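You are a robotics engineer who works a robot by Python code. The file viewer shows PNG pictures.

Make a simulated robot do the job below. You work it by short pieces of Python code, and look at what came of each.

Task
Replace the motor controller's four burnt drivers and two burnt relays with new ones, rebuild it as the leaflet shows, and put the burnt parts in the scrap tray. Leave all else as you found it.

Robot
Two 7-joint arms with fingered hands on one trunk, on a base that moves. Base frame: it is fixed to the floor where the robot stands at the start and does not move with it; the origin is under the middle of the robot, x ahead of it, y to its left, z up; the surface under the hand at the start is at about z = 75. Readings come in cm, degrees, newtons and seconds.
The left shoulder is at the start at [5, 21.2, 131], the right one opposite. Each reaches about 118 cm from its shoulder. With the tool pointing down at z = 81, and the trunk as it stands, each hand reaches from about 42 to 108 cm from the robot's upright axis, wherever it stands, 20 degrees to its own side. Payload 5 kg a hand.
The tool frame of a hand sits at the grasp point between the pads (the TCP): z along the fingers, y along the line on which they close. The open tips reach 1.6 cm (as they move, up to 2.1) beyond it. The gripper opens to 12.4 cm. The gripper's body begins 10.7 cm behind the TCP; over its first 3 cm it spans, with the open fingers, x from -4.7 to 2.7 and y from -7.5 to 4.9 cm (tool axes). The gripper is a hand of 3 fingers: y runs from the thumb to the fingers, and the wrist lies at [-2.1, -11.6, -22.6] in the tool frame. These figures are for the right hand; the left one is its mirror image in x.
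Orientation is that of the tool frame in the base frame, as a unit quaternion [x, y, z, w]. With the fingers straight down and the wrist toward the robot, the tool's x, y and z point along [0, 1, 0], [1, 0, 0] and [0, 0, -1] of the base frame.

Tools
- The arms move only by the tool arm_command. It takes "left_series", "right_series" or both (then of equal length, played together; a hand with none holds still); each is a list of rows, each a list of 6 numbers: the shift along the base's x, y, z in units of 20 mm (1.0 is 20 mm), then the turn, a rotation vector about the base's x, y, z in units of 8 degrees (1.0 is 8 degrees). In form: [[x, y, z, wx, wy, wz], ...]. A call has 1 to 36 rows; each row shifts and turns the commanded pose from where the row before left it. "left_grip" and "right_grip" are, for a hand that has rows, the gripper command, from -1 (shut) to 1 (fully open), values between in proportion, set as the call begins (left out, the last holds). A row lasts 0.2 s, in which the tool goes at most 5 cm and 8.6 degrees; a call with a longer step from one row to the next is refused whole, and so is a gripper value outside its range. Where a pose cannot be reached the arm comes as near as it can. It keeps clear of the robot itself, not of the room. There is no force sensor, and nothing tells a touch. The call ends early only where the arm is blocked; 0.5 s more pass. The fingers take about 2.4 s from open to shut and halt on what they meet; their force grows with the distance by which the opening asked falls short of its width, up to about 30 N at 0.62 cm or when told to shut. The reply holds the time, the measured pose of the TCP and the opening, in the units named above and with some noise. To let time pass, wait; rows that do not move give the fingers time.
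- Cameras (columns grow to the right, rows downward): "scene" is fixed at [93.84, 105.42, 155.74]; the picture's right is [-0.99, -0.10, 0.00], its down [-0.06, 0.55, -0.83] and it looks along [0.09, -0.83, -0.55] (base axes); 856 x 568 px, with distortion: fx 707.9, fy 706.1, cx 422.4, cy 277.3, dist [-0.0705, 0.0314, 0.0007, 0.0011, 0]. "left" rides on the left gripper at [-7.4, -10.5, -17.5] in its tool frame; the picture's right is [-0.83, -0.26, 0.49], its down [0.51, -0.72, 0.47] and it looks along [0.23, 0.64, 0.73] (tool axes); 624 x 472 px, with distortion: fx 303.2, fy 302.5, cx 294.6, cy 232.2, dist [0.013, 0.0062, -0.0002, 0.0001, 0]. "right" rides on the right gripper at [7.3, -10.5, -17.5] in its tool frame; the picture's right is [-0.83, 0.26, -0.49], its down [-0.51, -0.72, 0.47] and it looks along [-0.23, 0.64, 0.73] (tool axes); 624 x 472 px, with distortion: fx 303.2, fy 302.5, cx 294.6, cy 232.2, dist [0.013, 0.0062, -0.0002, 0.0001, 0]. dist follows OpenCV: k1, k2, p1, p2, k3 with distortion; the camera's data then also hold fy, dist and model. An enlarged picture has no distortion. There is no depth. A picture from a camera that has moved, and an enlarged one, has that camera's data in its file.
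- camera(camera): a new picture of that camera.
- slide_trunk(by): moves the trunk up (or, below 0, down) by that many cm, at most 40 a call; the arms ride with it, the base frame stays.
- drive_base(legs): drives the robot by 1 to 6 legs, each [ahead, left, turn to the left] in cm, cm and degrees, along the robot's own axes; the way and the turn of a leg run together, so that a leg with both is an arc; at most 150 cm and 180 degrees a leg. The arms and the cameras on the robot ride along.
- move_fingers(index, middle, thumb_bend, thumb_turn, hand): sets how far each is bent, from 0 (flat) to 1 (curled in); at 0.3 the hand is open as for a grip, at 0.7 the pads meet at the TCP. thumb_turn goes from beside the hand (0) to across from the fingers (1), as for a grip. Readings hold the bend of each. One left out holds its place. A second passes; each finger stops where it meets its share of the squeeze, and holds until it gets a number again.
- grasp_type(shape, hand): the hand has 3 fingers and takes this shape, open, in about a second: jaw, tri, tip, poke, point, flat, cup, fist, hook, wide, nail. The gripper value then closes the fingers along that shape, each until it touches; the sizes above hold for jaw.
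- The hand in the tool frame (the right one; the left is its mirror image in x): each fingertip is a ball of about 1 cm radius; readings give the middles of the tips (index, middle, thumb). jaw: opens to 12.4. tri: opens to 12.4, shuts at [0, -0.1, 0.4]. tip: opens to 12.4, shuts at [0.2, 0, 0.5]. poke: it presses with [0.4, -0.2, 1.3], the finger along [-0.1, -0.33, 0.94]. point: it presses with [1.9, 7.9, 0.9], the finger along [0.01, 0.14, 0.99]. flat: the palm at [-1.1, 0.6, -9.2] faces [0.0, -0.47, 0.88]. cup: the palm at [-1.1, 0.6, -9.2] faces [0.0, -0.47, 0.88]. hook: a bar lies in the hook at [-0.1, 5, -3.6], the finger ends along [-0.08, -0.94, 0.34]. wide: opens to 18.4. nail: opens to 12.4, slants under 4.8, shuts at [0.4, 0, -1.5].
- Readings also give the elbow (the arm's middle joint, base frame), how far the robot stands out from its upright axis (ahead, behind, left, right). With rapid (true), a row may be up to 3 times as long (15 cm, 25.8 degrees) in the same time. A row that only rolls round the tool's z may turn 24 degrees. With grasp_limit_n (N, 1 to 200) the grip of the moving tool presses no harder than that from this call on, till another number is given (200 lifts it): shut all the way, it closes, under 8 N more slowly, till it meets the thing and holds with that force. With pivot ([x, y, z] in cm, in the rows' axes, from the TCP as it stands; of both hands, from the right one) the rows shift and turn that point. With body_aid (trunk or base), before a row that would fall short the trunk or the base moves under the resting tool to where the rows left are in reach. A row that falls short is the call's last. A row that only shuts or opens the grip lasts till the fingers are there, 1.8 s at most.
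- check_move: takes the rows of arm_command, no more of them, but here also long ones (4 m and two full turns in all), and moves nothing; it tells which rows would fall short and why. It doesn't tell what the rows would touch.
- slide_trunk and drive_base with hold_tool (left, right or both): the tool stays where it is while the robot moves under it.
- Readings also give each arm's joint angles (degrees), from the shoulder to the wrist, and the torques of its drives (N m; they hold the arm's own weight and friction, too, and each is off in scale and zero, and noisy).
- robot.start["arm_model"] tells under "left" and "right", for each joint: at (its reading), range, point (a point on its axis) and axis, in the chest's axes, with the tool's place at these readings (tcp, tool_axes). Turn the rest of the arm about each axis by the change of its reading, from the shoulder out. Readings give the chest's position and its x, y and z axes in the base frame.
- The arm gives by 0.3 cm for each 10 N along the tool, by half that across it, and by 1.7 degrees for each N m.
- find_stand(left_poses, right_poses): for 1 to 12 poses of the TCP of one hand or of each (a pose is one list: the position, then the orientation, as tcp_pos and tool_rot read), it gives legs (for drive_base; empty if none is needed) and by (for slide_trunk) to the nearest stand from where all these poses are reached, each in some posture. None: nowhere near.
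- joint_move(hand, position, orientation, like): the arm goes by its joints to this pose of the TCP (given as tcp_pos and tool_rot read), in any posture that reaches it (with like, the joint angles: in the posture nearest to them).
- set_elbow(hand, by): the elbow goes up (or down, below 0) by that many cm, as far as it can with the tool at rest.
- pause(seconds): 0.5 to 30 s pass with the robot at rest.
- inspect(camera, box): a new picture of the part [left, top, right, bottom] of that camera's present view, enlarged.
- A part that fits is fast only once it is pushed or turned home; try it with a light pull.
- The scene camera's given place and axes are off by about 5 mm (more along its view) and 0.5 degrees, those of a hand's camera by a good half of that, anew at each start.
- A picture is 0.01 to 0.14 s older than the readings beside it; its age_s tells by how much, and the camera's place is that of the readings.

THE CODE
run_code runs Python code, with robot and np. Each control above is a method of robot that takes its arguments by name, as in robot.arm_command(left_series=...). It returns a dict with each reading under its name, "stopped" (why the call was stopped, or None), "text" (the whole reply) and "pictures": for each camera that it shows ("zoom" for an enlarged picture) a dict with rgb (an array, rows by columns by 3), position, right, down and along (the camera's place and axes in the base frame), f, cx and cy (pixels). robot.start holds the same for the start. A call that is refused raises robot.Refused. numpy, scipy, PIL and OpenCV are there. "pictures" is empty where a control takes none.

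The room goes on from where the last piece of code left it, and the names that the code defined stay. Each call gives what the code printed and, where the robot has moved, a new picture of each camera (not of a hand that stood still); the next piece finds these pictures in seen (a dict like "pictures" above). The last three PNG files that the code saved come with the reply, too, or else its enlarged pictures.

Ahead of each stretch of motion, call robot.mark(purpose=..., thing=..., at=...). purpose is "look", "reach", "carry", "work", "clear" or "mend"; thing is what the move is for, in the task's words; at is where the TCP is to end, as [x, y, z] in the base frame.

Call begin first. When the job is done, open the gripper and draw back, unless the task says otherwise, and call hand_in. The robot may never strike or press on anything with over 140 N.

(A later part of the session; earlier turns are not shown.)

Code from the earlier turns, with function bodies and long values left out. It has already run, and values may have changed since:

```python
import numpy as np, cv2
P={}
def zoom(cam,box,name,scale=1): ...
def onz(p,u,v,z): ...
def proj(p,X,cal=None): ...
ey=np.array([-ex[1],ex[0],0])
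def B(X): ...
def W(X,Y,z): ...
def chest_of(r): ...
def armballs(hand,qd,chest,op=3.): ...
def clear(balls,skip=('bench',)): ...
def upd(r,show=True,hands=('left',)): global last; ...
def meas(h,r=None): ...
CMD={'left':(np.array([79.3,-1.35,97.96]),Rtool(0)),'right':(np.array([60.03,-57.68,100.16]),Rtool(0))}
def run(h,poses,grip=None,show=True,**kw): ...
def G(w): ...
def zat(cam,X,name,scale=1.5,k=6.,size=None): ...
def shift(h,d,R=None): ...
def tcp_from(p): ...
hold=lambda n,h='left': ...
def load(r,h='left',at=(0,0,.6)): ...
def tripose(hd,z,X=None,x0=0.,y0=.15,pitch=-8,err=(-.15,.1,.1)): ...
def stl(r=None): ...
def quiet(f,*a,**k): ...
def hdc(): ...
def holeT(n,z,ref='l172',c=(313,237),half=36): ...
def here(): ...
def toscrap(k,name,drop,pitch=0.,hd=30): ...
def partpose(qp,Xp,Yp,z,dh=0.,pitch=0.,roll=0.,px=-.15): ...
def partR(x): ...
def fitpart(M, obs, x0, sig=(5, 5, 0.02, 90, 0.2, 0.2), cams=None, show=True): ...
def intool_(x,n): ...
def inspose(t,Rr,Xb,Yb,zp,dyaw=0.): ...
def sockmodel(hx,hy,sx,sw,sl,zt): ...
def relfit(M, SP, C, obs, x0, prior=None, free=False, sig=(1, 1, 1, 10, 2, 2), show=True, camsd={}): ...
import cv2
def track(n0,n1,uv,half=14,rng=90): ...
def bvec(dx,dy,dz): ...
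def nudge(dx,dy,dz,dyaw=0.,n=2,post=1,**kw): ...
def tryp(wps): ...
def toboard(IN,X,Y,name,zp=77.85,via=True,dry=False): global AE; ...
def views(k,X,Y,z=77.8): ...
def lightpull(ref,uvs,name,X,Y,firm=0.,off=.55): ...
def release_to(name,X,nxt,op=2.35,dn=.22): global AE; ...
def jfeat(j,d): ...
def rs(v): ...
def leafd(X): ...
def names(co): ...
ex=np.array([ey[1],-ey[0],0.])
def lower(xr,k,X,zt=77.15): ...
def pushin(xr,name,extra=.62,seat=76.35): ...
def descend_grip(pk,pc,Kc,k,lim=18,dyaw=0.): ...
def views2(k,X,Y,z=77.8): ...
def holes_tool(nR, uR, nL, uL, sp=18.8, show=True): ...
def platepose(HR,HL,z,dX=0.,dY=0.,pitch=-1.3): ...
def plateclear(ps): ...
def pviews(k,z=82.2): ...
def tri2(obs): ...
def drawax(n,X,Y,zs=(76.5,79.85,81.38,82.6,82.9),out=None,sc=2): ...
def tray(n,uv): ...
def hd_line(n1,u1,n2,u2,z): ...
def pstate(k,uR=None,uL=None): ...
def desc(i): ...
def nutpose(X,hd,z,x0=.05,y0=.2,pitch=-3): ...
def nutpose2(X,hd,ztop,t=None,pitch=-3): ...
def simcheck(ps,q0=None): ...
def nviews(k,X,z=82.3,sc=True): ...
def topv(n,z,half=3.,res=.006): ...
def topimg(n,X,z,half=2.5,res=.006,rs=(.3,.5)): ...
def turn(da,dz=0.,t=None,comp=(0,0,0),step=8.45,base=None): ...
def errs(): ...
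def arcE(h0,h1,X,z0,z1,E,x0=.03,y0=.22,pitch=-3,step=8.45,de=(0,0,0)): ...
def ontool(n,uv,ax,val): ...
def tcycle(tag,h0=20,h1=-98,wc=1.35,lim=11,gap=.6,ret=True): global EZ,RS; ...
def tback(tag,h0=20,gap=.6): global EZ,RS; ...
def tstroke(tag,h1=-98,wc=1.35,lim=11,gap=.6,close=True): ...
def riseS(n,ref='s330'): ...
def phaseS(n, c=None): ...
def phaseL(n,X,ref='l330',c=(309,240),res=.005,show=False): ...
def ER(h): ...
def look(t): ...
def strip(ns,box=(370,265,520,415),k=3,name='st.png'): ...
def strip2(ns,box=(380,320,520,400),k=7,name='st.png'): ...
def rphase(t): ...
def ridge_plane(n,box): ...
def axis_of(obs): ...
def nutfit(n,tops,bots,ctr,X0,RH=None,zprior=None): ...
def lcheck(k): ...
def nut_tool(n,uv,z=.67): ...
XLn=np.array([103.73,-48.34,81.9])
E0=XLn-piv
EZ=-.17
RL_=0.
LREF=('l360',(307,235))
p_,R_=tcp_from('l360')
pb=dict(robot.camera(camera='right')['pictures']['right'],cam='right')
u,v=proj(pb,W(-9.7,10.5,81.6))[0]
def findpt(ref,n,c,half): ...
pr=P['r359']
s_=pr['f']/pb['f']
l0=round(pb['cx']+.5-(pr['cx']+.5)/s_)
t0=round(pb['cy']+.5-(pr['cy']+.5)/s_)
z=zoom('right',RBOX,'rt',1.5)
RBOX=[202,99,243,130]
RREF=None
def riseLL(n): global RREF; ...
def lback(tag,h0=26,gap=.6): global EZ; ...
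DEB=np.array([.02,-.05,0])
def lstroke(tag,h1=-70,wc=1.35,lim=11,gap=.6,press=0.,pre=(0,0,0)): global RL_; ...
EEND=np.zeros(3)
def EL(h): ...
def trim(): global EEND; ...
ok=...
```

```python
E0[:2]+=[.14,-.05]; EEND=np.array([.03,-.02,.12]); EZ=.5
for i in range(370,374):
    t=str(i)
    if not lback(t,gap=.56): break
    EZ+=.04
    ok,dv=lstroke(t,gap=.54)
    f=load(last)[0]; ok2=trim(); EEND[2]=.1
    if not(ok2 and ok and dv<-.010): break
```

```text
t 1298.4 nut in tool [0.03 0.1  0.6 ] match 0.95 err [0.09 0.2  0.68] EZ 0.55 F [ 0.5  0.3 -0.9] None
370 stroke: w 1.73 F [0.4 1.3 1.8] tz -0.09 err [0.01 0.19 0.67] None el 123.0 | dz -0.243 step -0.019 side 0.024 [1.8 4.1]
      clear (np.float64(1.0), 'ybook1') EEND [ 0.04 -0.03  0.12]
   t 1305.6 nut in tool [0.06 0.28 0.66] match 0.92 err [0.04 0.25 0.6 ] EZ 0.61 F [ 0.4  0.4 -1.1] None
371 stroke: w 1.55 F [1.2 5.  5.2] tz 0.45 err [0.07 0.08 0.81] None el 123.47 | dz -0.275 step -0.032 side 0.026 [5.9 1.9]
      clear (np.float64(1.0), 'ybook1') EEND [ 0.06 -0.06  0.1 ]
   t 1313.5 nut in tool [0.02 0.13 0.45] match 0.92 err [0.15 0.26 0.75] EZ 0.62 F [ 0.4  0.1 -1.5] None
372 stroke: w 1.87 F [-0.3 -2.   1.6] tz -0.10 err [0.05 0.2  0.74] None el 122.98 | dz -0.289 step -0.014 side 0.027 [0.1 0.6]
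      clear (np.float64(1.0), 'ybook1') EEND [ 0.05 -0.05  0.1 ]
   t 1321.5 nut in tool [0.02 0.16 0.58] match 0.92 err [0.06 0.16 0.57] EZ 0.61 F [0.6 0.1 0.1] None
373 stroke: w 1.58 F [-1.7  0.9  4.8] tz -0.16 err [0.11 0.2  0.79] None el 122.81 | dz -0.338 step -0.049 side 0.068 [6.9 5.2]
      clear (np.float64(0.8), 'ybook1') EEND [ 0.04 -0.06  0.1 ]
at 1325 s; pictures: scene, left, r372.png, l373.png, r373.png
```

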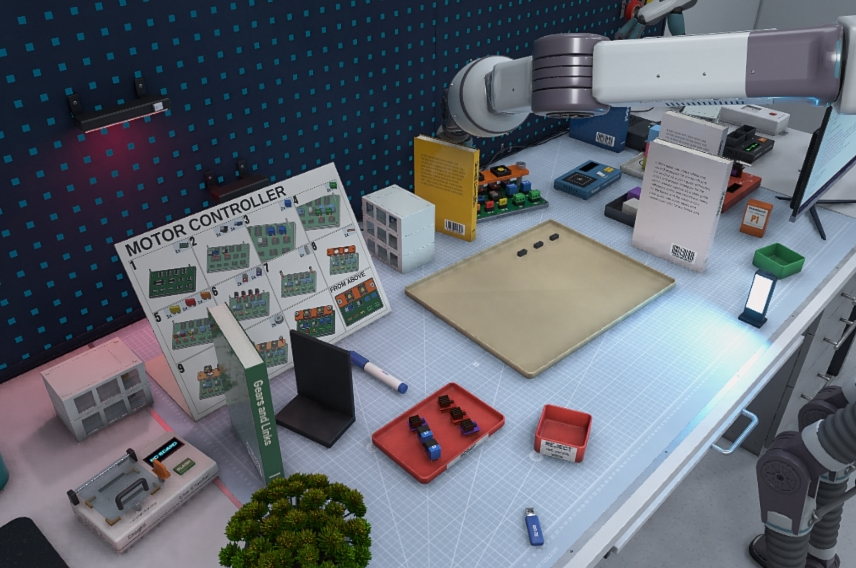

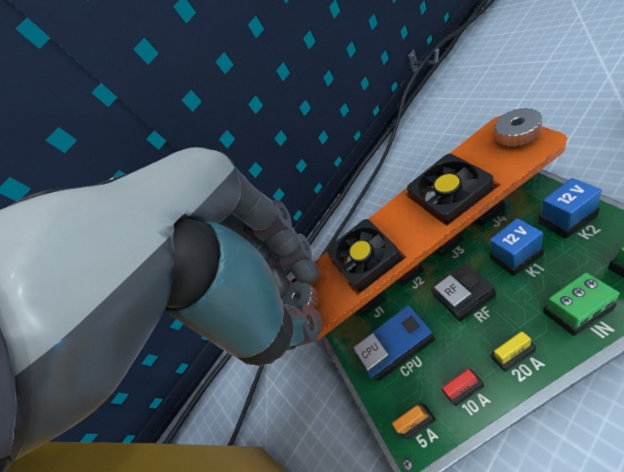

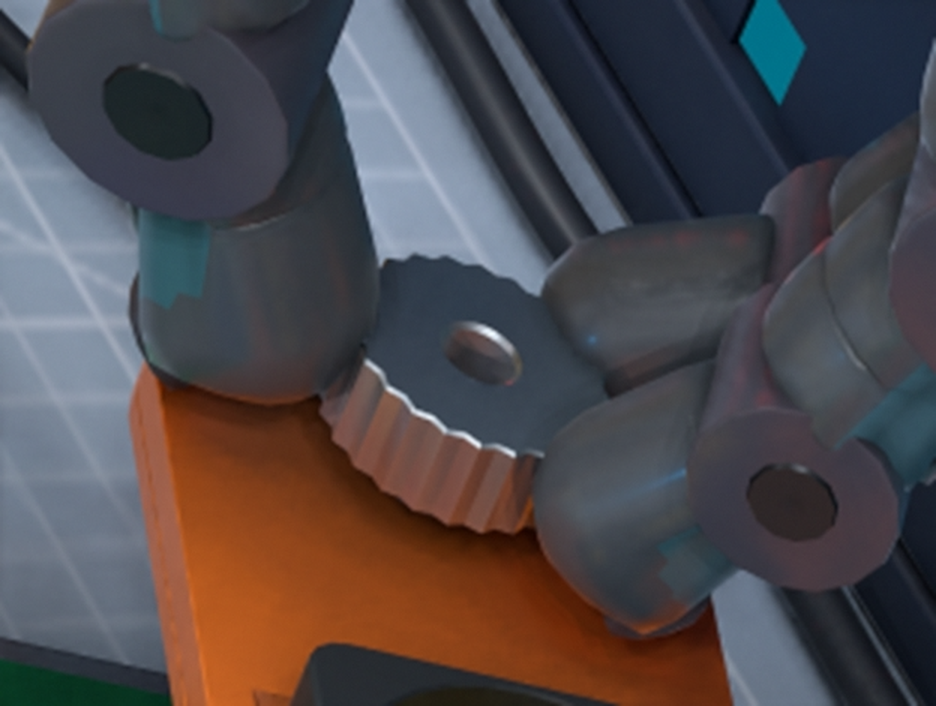

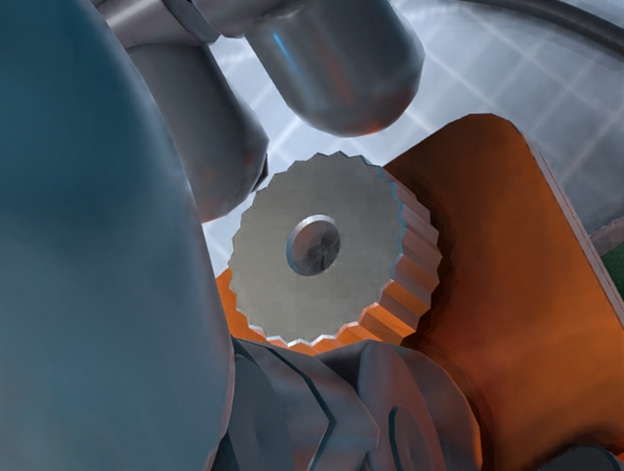

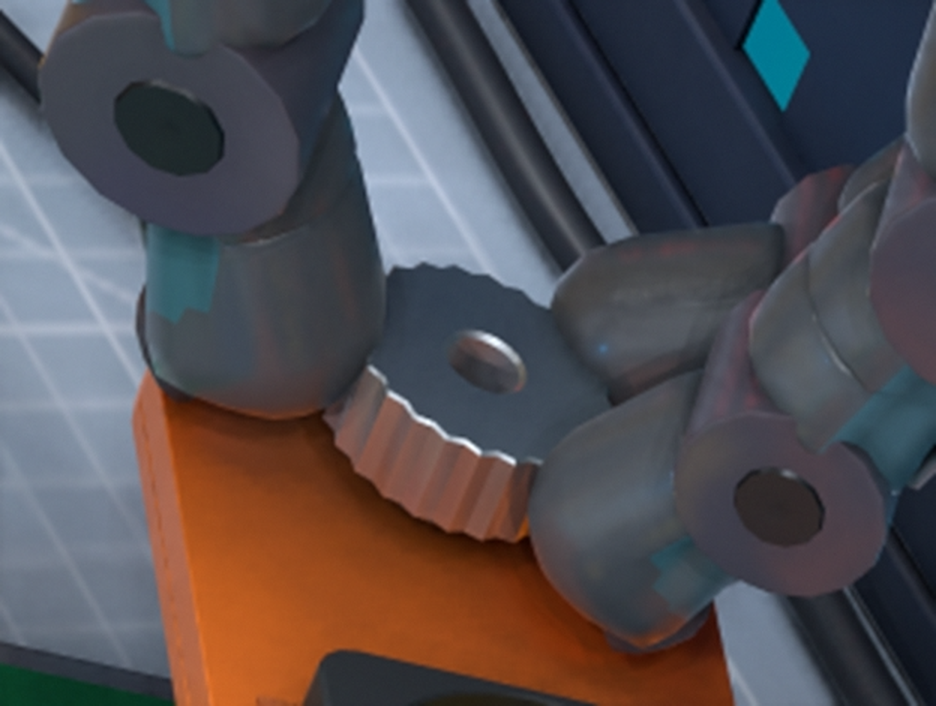

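```python
def riseL3(n):
    ref,c,c2,k,v0=RREF; e=findpt(ref,n,c,30); g1=findpt(ref,n,(45,225),34); g2=findpt(ref,n,(515,40),28); g3=findpt(ref,n,(100,275),22); fan=findpt(ref,n,c2,24)
    bg=(g1+g2)/2; d=e-bg
    return round(v0+float(d@k/(k@k)),3),round(float((d[0]*k[1]-d[1]*k[0])/(k@k)),3),np.round(g1-g2,1),np.round(g3-bg,1),np.round(fan-bg,1)
for i in range(361,374): print(i,*riseL3('r%d'%i))
```

```text
361 -0.021 -0.0 [-0.  0.] [ 0. -0.] [0. 0.]
362 -0.05 -0.003 [-0.3 -0.2] [0.5 0.7] [0.5 0.2]
363 -0.065 0.008 [-0.1 -0.1] [ 0.3 -0.2] [ 0.5 -0.4]
364 -0.098 -0.011 [0.1 0.2] [0.2 0.1] [0.3 0.3]
365 -0.132 -0.006 [-0.  -0.1] [0.2 0.6] [0.4 1. ]
366 -0.154 -0.014 [-0.4 -0.1] [0.7 1.4] [1.  0.8]
367 -0.176 -0.016 [ 0.1 -0.5] [0.6 0.5] [0.9 0.3]
368 -0.198 -0.005 [-0.2 -0. ] [0.3 0.4] [0.5 0.6]
369 -0.233 -0.017 [ 0.5 -0.2] [0.8 0.8] [0.8 0.9]
370 -0.251 -0.007 [-0.4  0. ] [-0.1  4.7] [1.5 1.2]
371 -0.268 0.003 [0.5 0.1] [-0.4 -0.1] [1.4 0.2]
372 -0.297 0.002 [-0.3  0.3] [-1.1 -0.3] [1.2 1. ]
373 -0.327 -0.022 [-0.2 -0.4] [-1.7  1.3] [5.2 1.5]
at 1325 s; pictures: none, as the robot has not moved
```

```python
def riseLL(n):
    zoom('right',RBOX,n,1.5); o=riseL3(n); return o[0],o[1],o[4]
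RL_=-.327; EEND[2]=.06
if lback('374',gap=.66):
    ok,dv=lstroke('374',gap=.62); trim()
```

```text
t 1329.2 nut in tool [-0.32  0.2   0.66] match 0.92 err [0.16 0.18 0.67] EZ 0.64 F [0.9 0.5 0.6] None
374 stroke: w 1.64 F [-5.9 -6.9  2.9] tz -0.20 err [0.35 0.28 0.63] None el 122.83 | dz -0.332 step -0.005 side -0.61 [30.3 11.3]
      clear (np.float64(0.7), 'ybook1') EEND [-0.02 -0.03  0.06]
at 1333 s; pictures: scene, left, l374.png, r374.png
```

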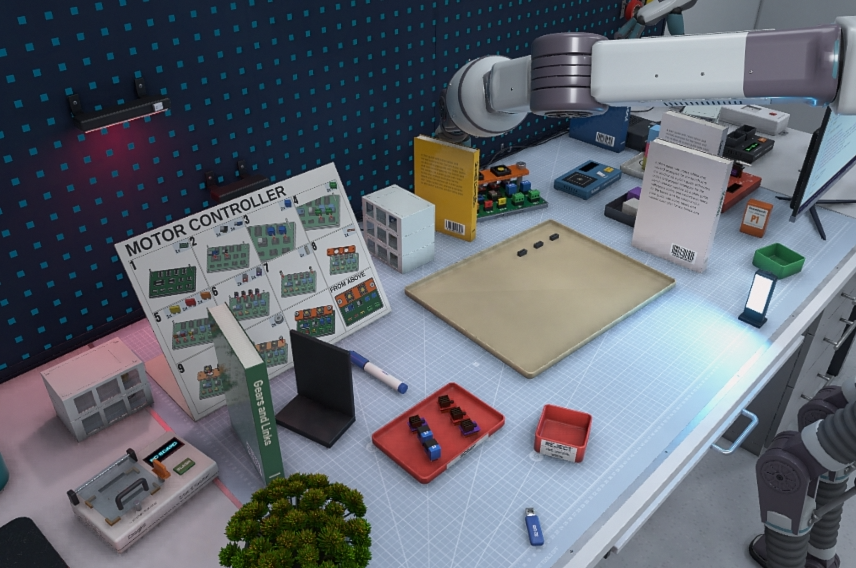

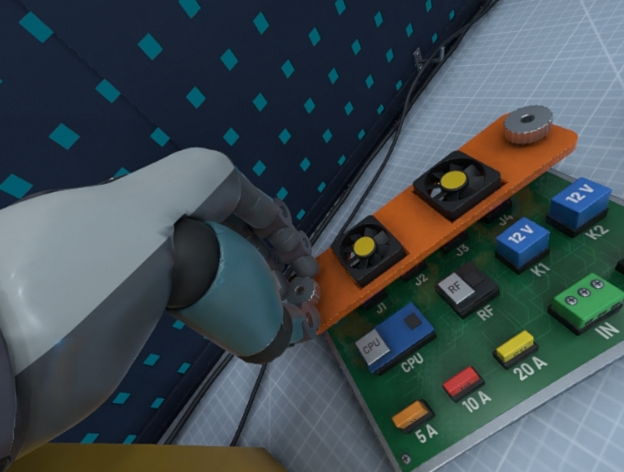

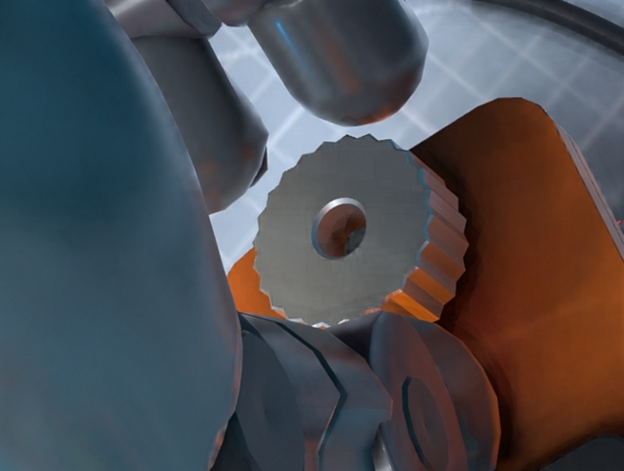

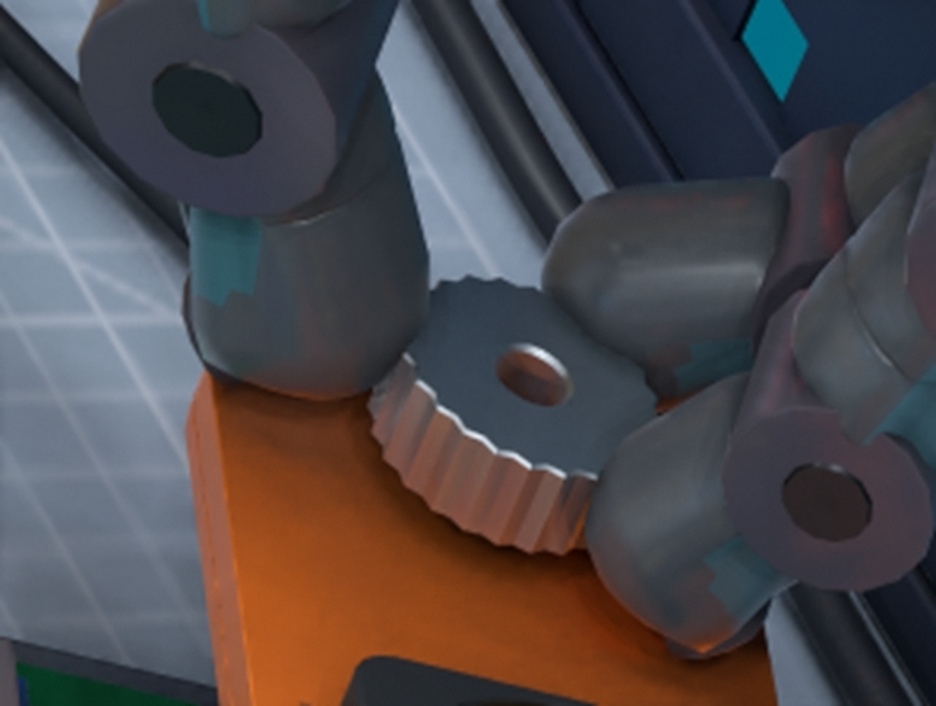

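```python
robot.mark(purpose='mend',thing='left thumb nut',at=list(np.round(meas('left')[0],1)))
b=shift('left',bvec(0,.3,.08))
r=quiet(run,'left',[b,b,b],grip=G(2.8),show=False); stl(); print(errs())
zat('left',XLn+bvec(0,.45,0),'l375',1.,6); zat('left',W(0,10.5,81),'l375f',2.,2.6); zat('right',W(-4,10.7,81),'r375f',1.5,7)
```

```text
1334.9 [103.82, -48.23, 82.43] hd -70 w 2.88 I -1.34 2.43 0.49 M 1.22 2.33 0.39 T 0.01 -2.41 0.22 F [0.1 1.  0.8] el 122.57
[0.21 0.33 0.5 ]
at 1335 s; pictures: scene, left, l375.png, l375f.png, r375f.png
```

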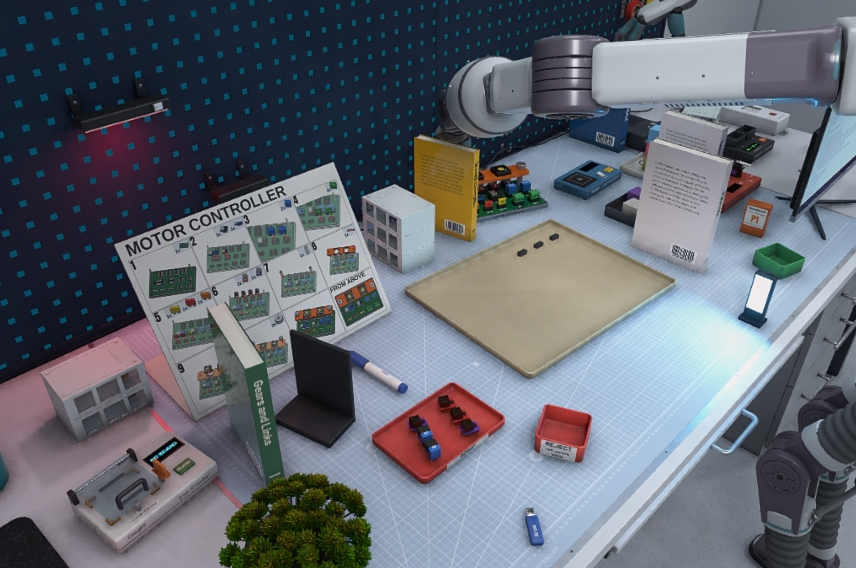

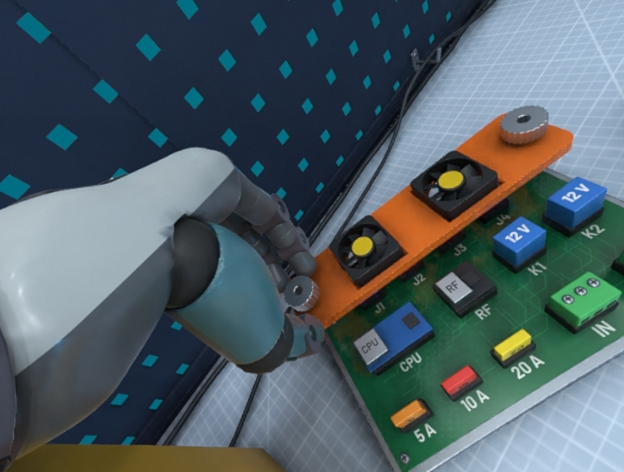

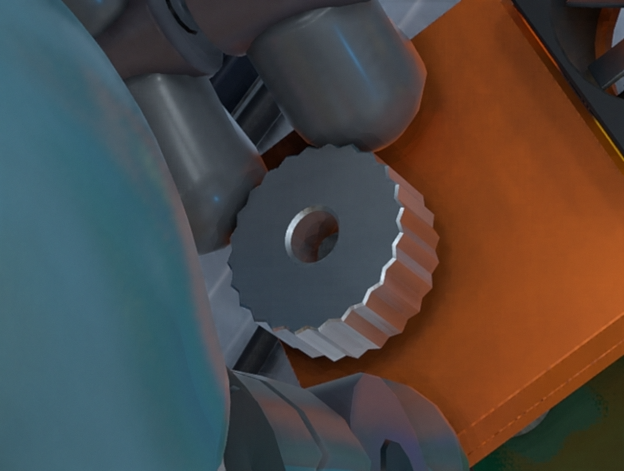

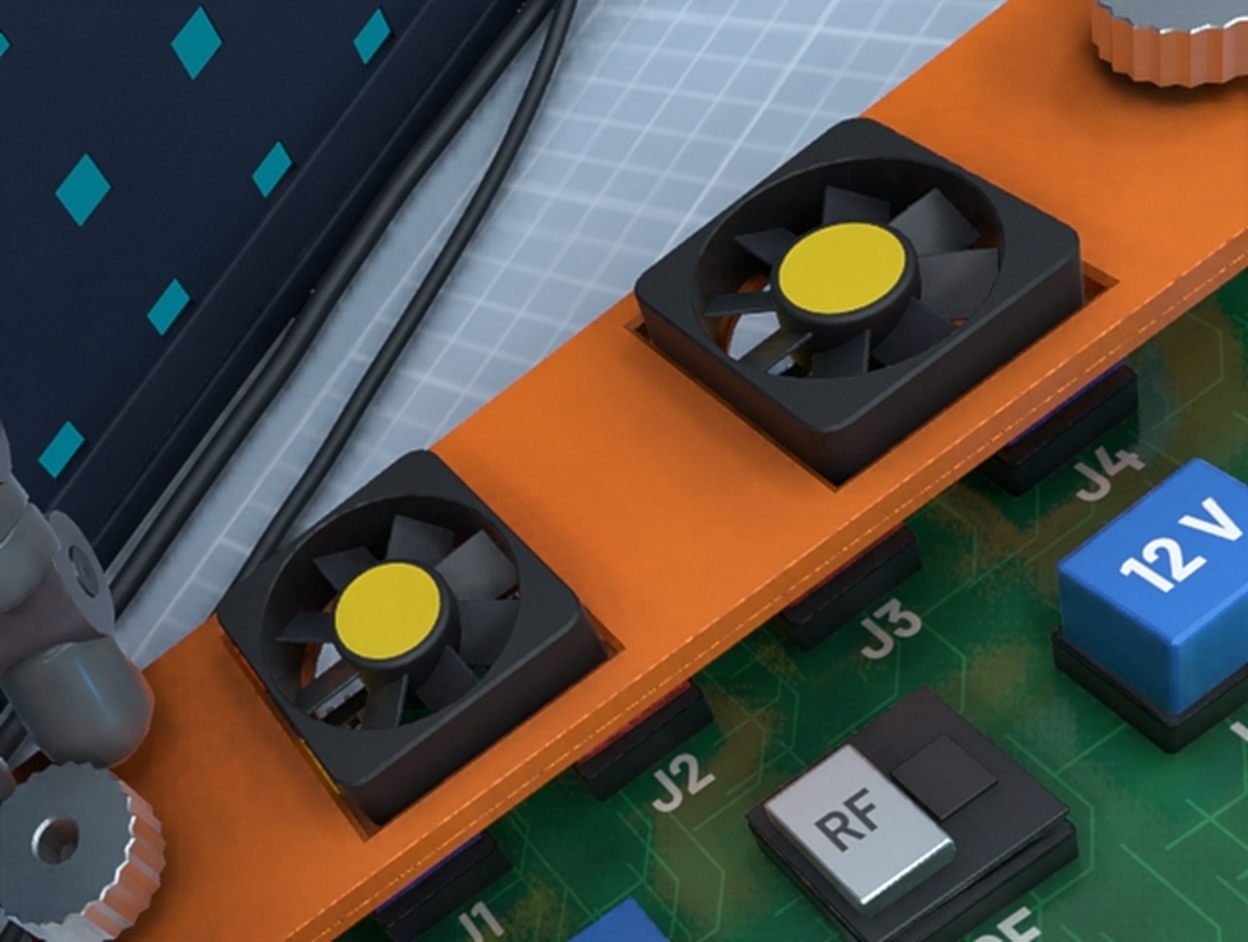

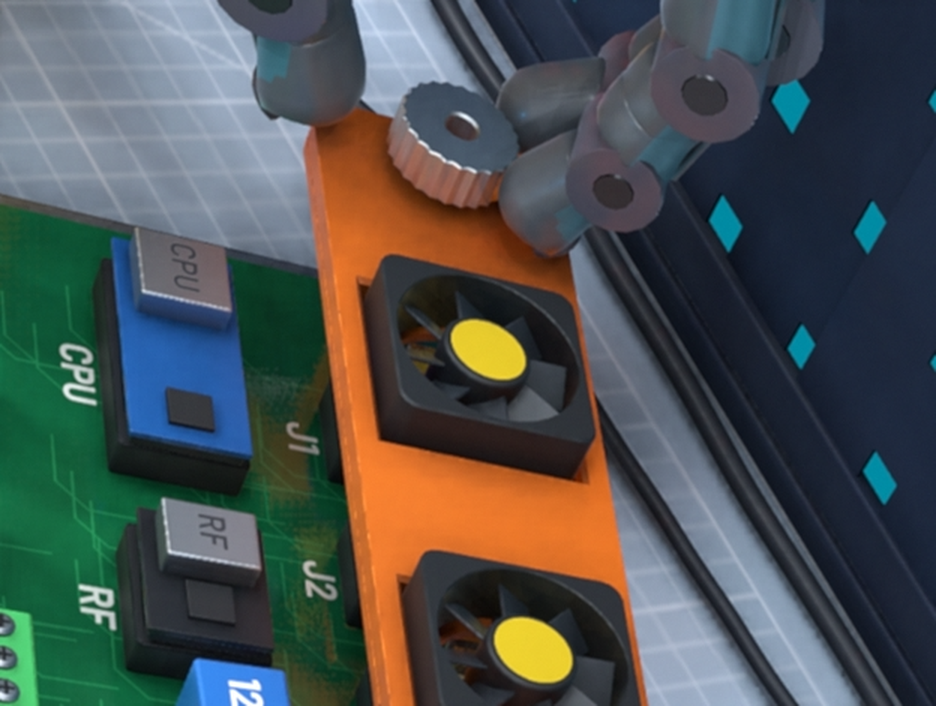

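```python
X=onz('l375',312,234,81.92); p_,R_=tcp_from('l375'); print(X,B(X),'in tool',R_.T@(X-p_),p_,meas('left')[0],CMD['left'][0])
zoom('right',RBOX,'r375',1.5)
ref,c,c2,k,v0=RREF
for n in ('r370','r371','r372','r373','r374','r375'):
    e=findpt(ref,n,c,30); g3=findpt(ref,n,(104,283),18); fan=findpt(ref,n,c2,24); bg=(findpt(ref,n,(45,225),34)+findpt(ref,n,(515,40),28))/2
    print(n,'nut',np.round(e-bg,1),'plate corner',np.round(g3-bg,1),'fan',np.round(fan-bg,1),'dz rel plate %.3f'%(v0+(e-g3)@k/(k@k)))
print([ (proj(P[ref],XLn+d)[0]-proj(P[ref],XLn)[0])/1.5 for d in (ex,ey)])
```

```text
[103.943 -48.749  81.92 ] [-9.359 11.039 81.92 ] in tool [-0.138  0.663  0.568] [103.834 -48.052  82.452] [103.82 -48.23  82.43] [103.609 -48.556  81.93 ]
r370 nut [-5.  12.9] plate corner [-0.2 -1.2] fan [1.5 1.2] dz rel plate -0.269
r371 nut [-6.  13.6] plate corner [-0.5 -0.2] fan [1.4 0.2] dz rel plate -0.269
r372 nut [-6.6 15.2] plate corner [-1.1  0.3] fan [1.2 1. ] dz rel plate -0.285
r373 nut [-6.  17.5] plate corner [-1.8 -0.5] fan [5.2 1.5] dz rel plate -0.322
r374 nut [26.4 31.5] plate corner [34.5 11.5] fan [30.3 11.3] dz rel plate -0.381
r375 nut [11.2  4.7] plate corner [24.3 21.7] fan [ 15.6 -15.8] dz rel plate 0.155
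[array([ 9.841, 52.477]), array([69.244, 17.507])]
at 1335 s; pictures: r375.png
```

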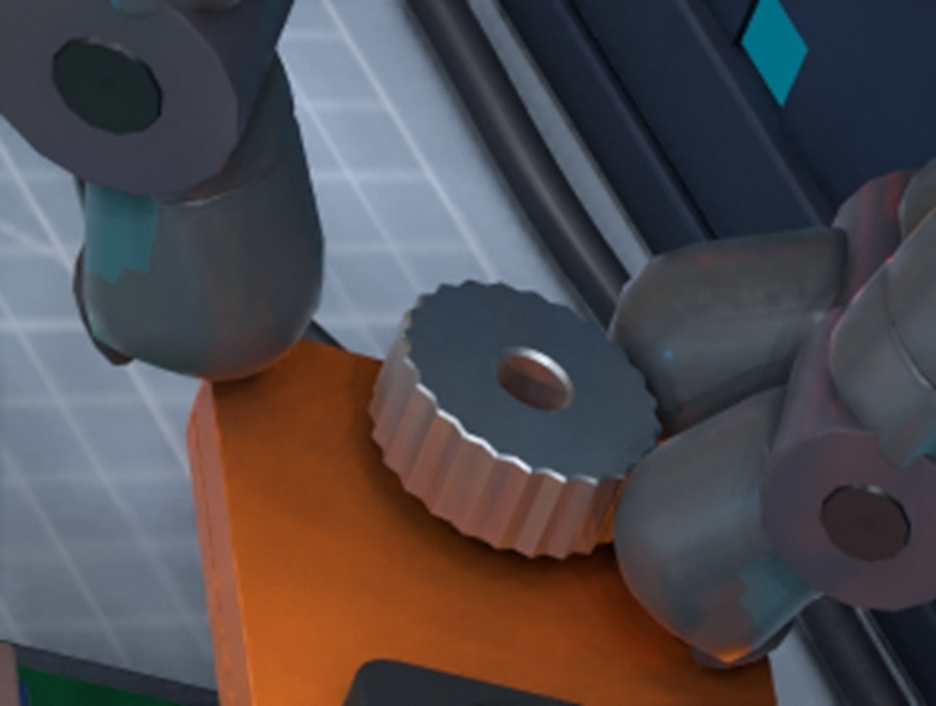

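```python
piv=CMD['left'][0]+CMD['left'][1]@np.array([-.12,.64,.55]); XLn=np.array([103.94,-48.78,81.9]); E0=XLn-piv; EZ=.53; EEND=np.zeros(3); print(E0)
def EL(h): return np.array([E0[0],E0[1],EZ])
robot.mark(purpose='work',thing='left thumb nut',at=list(np.round(nutpose(XLn,-10,82.55)[0],1)))
p1=tripose(-70,82.62,XLn,.02,.22,-3,EL(0))
r=quiet(run,'left',[p1]+arcE(-70,-10,XLn,82.65,82.55,EL,x0=.03,y0=.2,pitch=-2.5),show=False); stl(); print(errs())
zat('left',XLn,'l376',1.,6); zoom('right',RBOX,'r376',1.5); print(tcp_from('l376')[0])
```

```text
[0.215 0.445 0.486]
1337.2 [103.59, -49.13, 82.53] hd -10 w 2.88 I -1.3 2.36 0.57 M 1.22 2.41 0.38 T 0.02 -2.52 0.31 F [ 0.4 -0.  -0.1] el 125.12
[0.09 0.09 0.51]
[103.553 -48.845  82.673]
at 1337 s; pictures: scene, left, l376.png, r376.png
```

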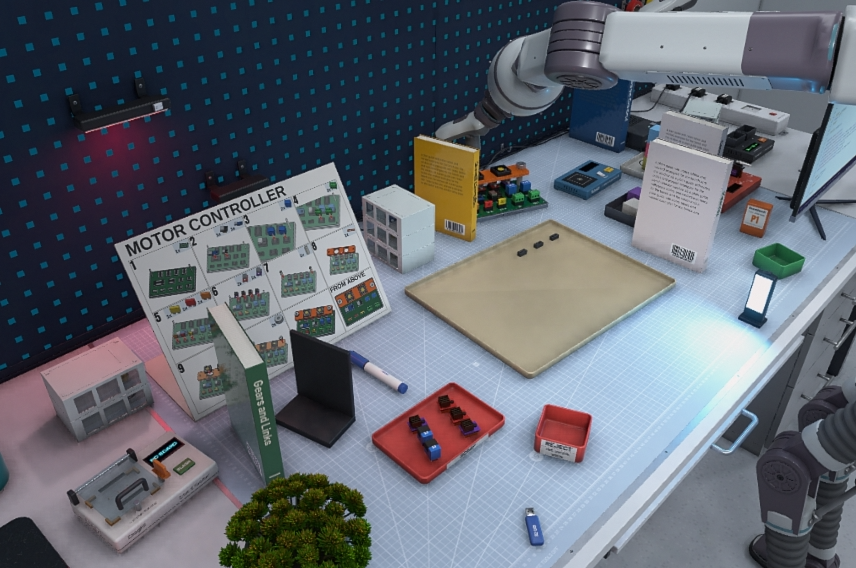

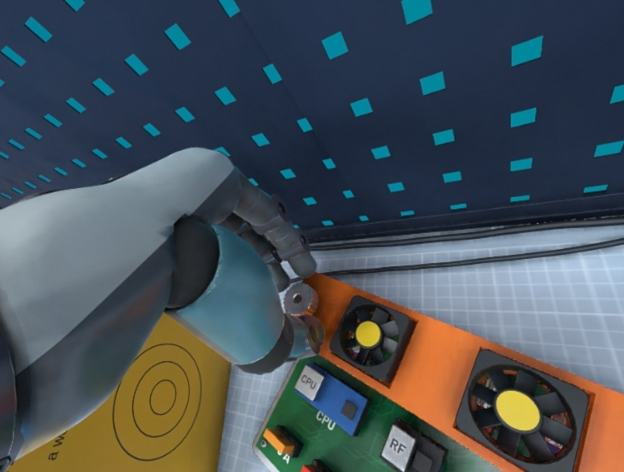

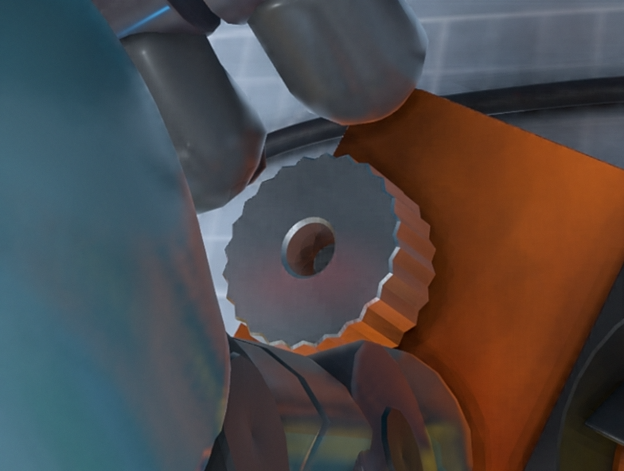

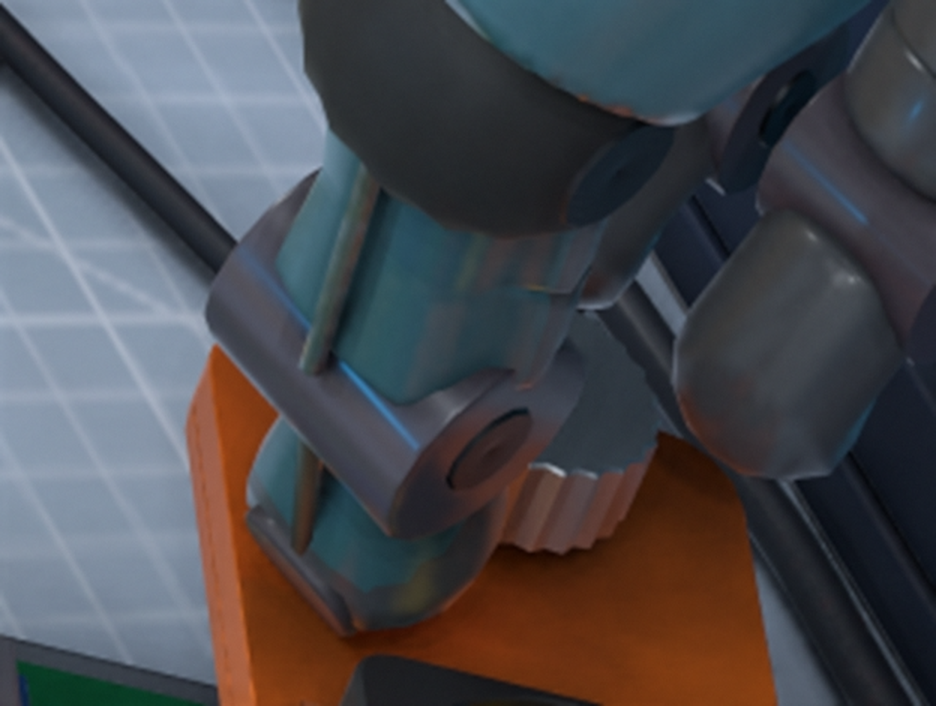

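```python
t=nut_tool('l376',(308,247),.68); print(t)
dd=CMD['left'][1]@np.array([(t[0]-.1)*.6,(t[1]-.17)*.6,0]); dd[2]=-.12; b=shift('left',dd); print(dd)
r=quiet(run,'left',[b,b],grip=G(2.45),show=False); stl()
TT=np.array([.08,.17,.55]); ns=['r376']
r=quiet(run,'left',hold(2)+turn(-15,0,t=TT),grip=G(1.1),grasp_limit_n=28,show=False); stl(); print('tz %.2f'%load(r)[1]); zoom('right',RBOX,'r377',1.5); ns.append('r377')
if np.hypot(*load(r)[0][:2])<6:
    r=quiet(run,'left',turn(-12,0,t=TT,comp=-.006*(CMD['left'][1]@np.append(load(last)[0][:2],0))),show=False); stl(); print('tz %.2f'%load(r)[1]); zoom('right',RBOX,'r378',1.5); ns.append('r378')
zat('left',XLn,'l378',1.,6)
strip2(ns,box=(290,290,460,390),k=6)
```

```text
[0.15 0.16 0.68]
[-0.001  0.031 -0.12 ]
1338.1 [103.68, -48.72, 82.43] hd -10 w 2.48 I -1.18 2.13 0.44 M 1.21 2.21 0.43 T 0.02 -2.15 0.35 F [ 0.6 -0.2  2.3] el 125.12
1340.2 [103.57, -48.75, 82.31] hd -25 w 1.55 I -1.34 1.71 0.52 M 1.29 1.56 0.44 T -0.32 -1.7 0.31 F [-0.3  1.6  2.7] el 126.01
tz -0.15
1341.1 [103.62, -48.73, 82.3] hd -37 w 1.59 I -1.34 1.71 0.52 M 1.24 1.66 0.38 T -0.22 -1.62 0.36 F [0.6 1.7 2.9] el 125.8
tz -0.11
at 1341 s; pictures: scene, left, r378.png, l378.png, st.png
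```

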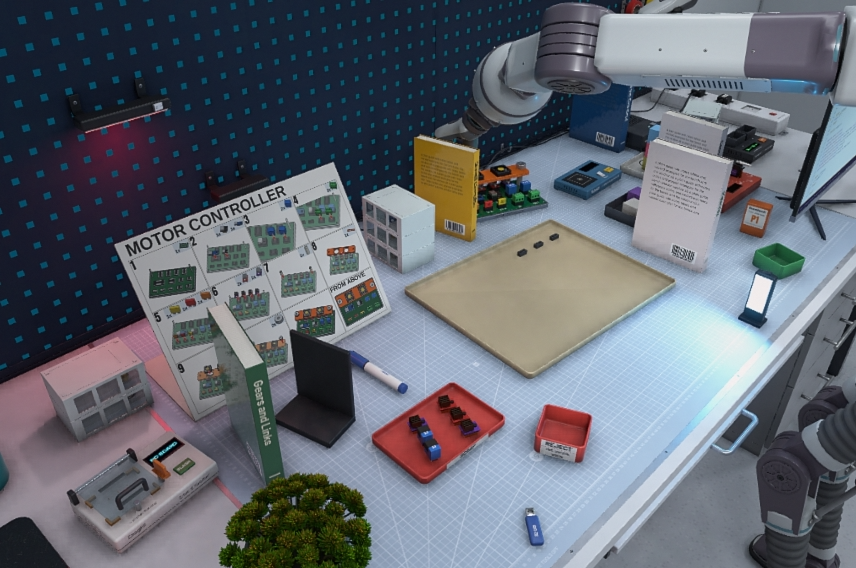

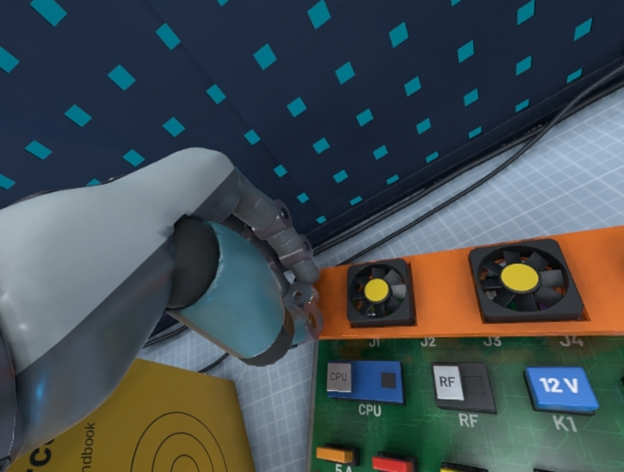

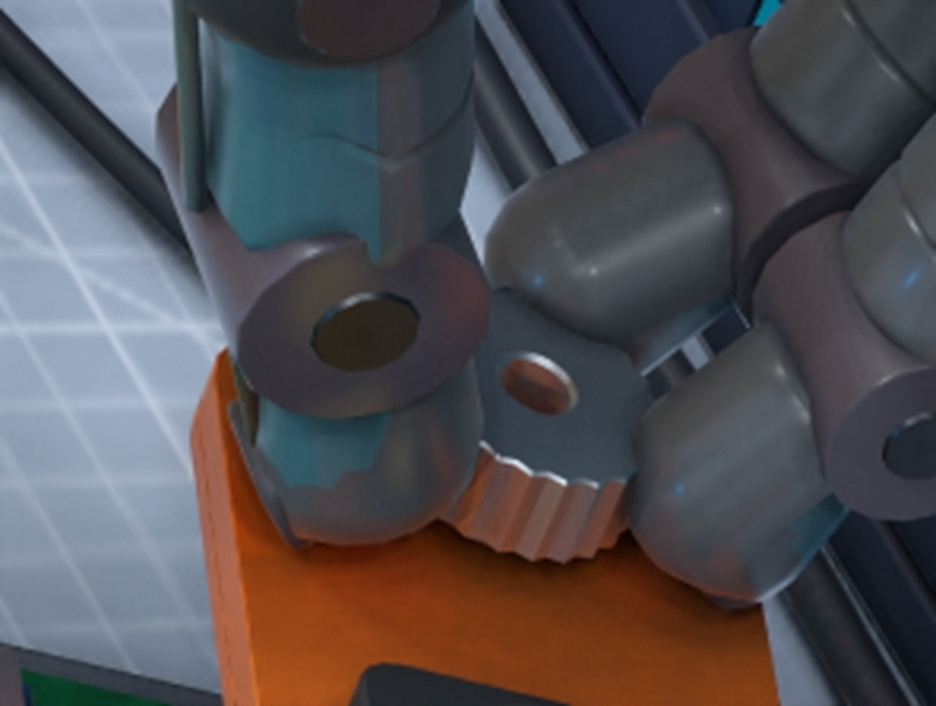

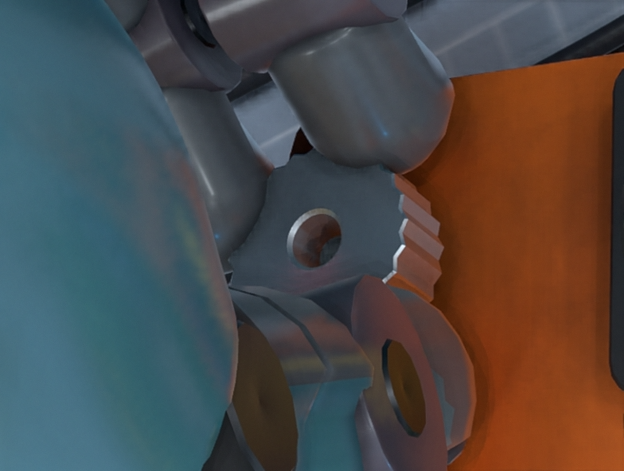

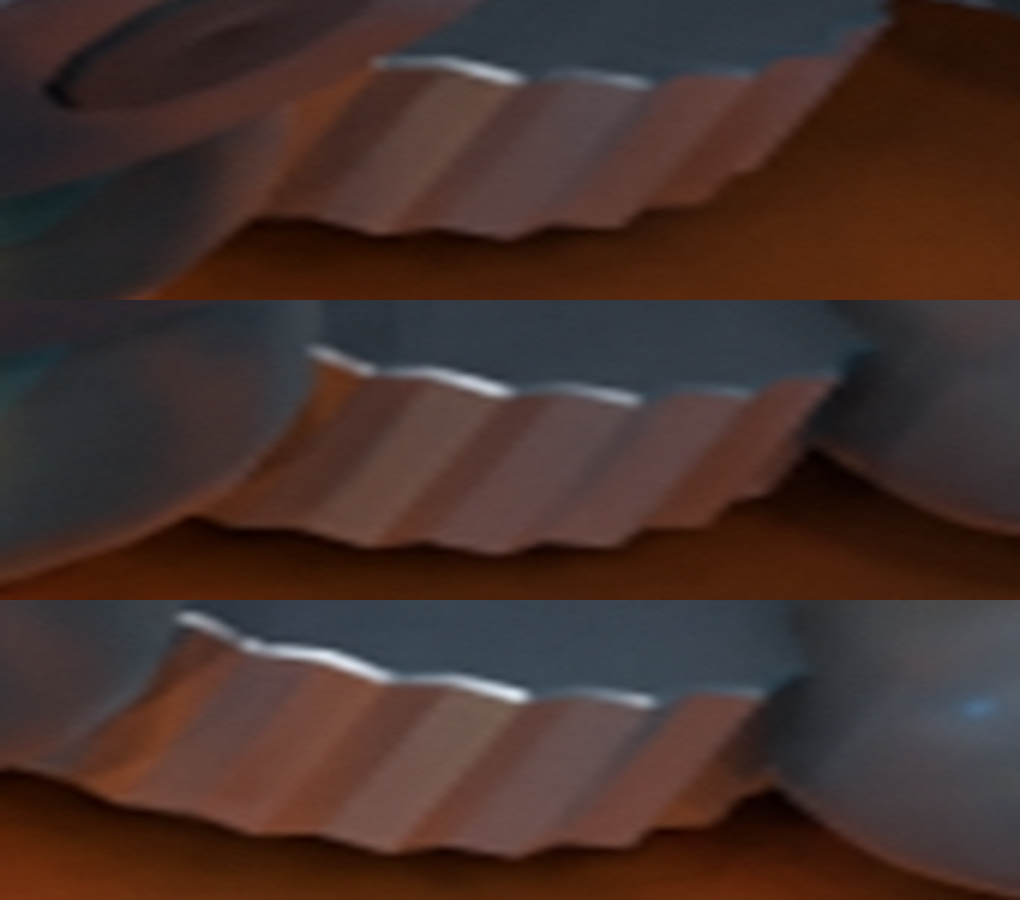

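```python
ns=['r378']
for t in ('379','380'):
    f=load(last)[0]; cp=-.006*(CMD['left'][1]@np.append(f[:2],0)); cp[2]=.02
    r=quiet(run,'left',turn(-11,0,t=TT,comp=cp),show=False); stl(); f,tz=load(r); print('tz %.2f'%tz); zoom('right',RBOX,'r'+t,1.5); ns.append('r'+t)
    if np.hypot(*f[:2])>5.5 or tz<-.28: break
zat('left',XLn,'l380',1.,6)
strip2(ns,box=(270,290,440,390),k=6)
```

```text
1341.9 [103.6, -48.73, 82.3] hd -48 w 1.64 I -1.34 1.71 0.52 M 1.3 1.58 0.43 T -0.22 -1.62 0.36 F [1.  0.8 1.8] el 125.94
tz 0.03
1342.8 [103.6, -48.5, 82.44] hd -59 w 1.59 I -1.3 1.61 0.36 M 1.3 1.58 0.43 T 0.03 -1.73 0.33 F [2.2 1.9 0.7] el 125.76
tz 0.02
at 1343 s; pictures: scene, left, r380.png, l380.png, st.png
```

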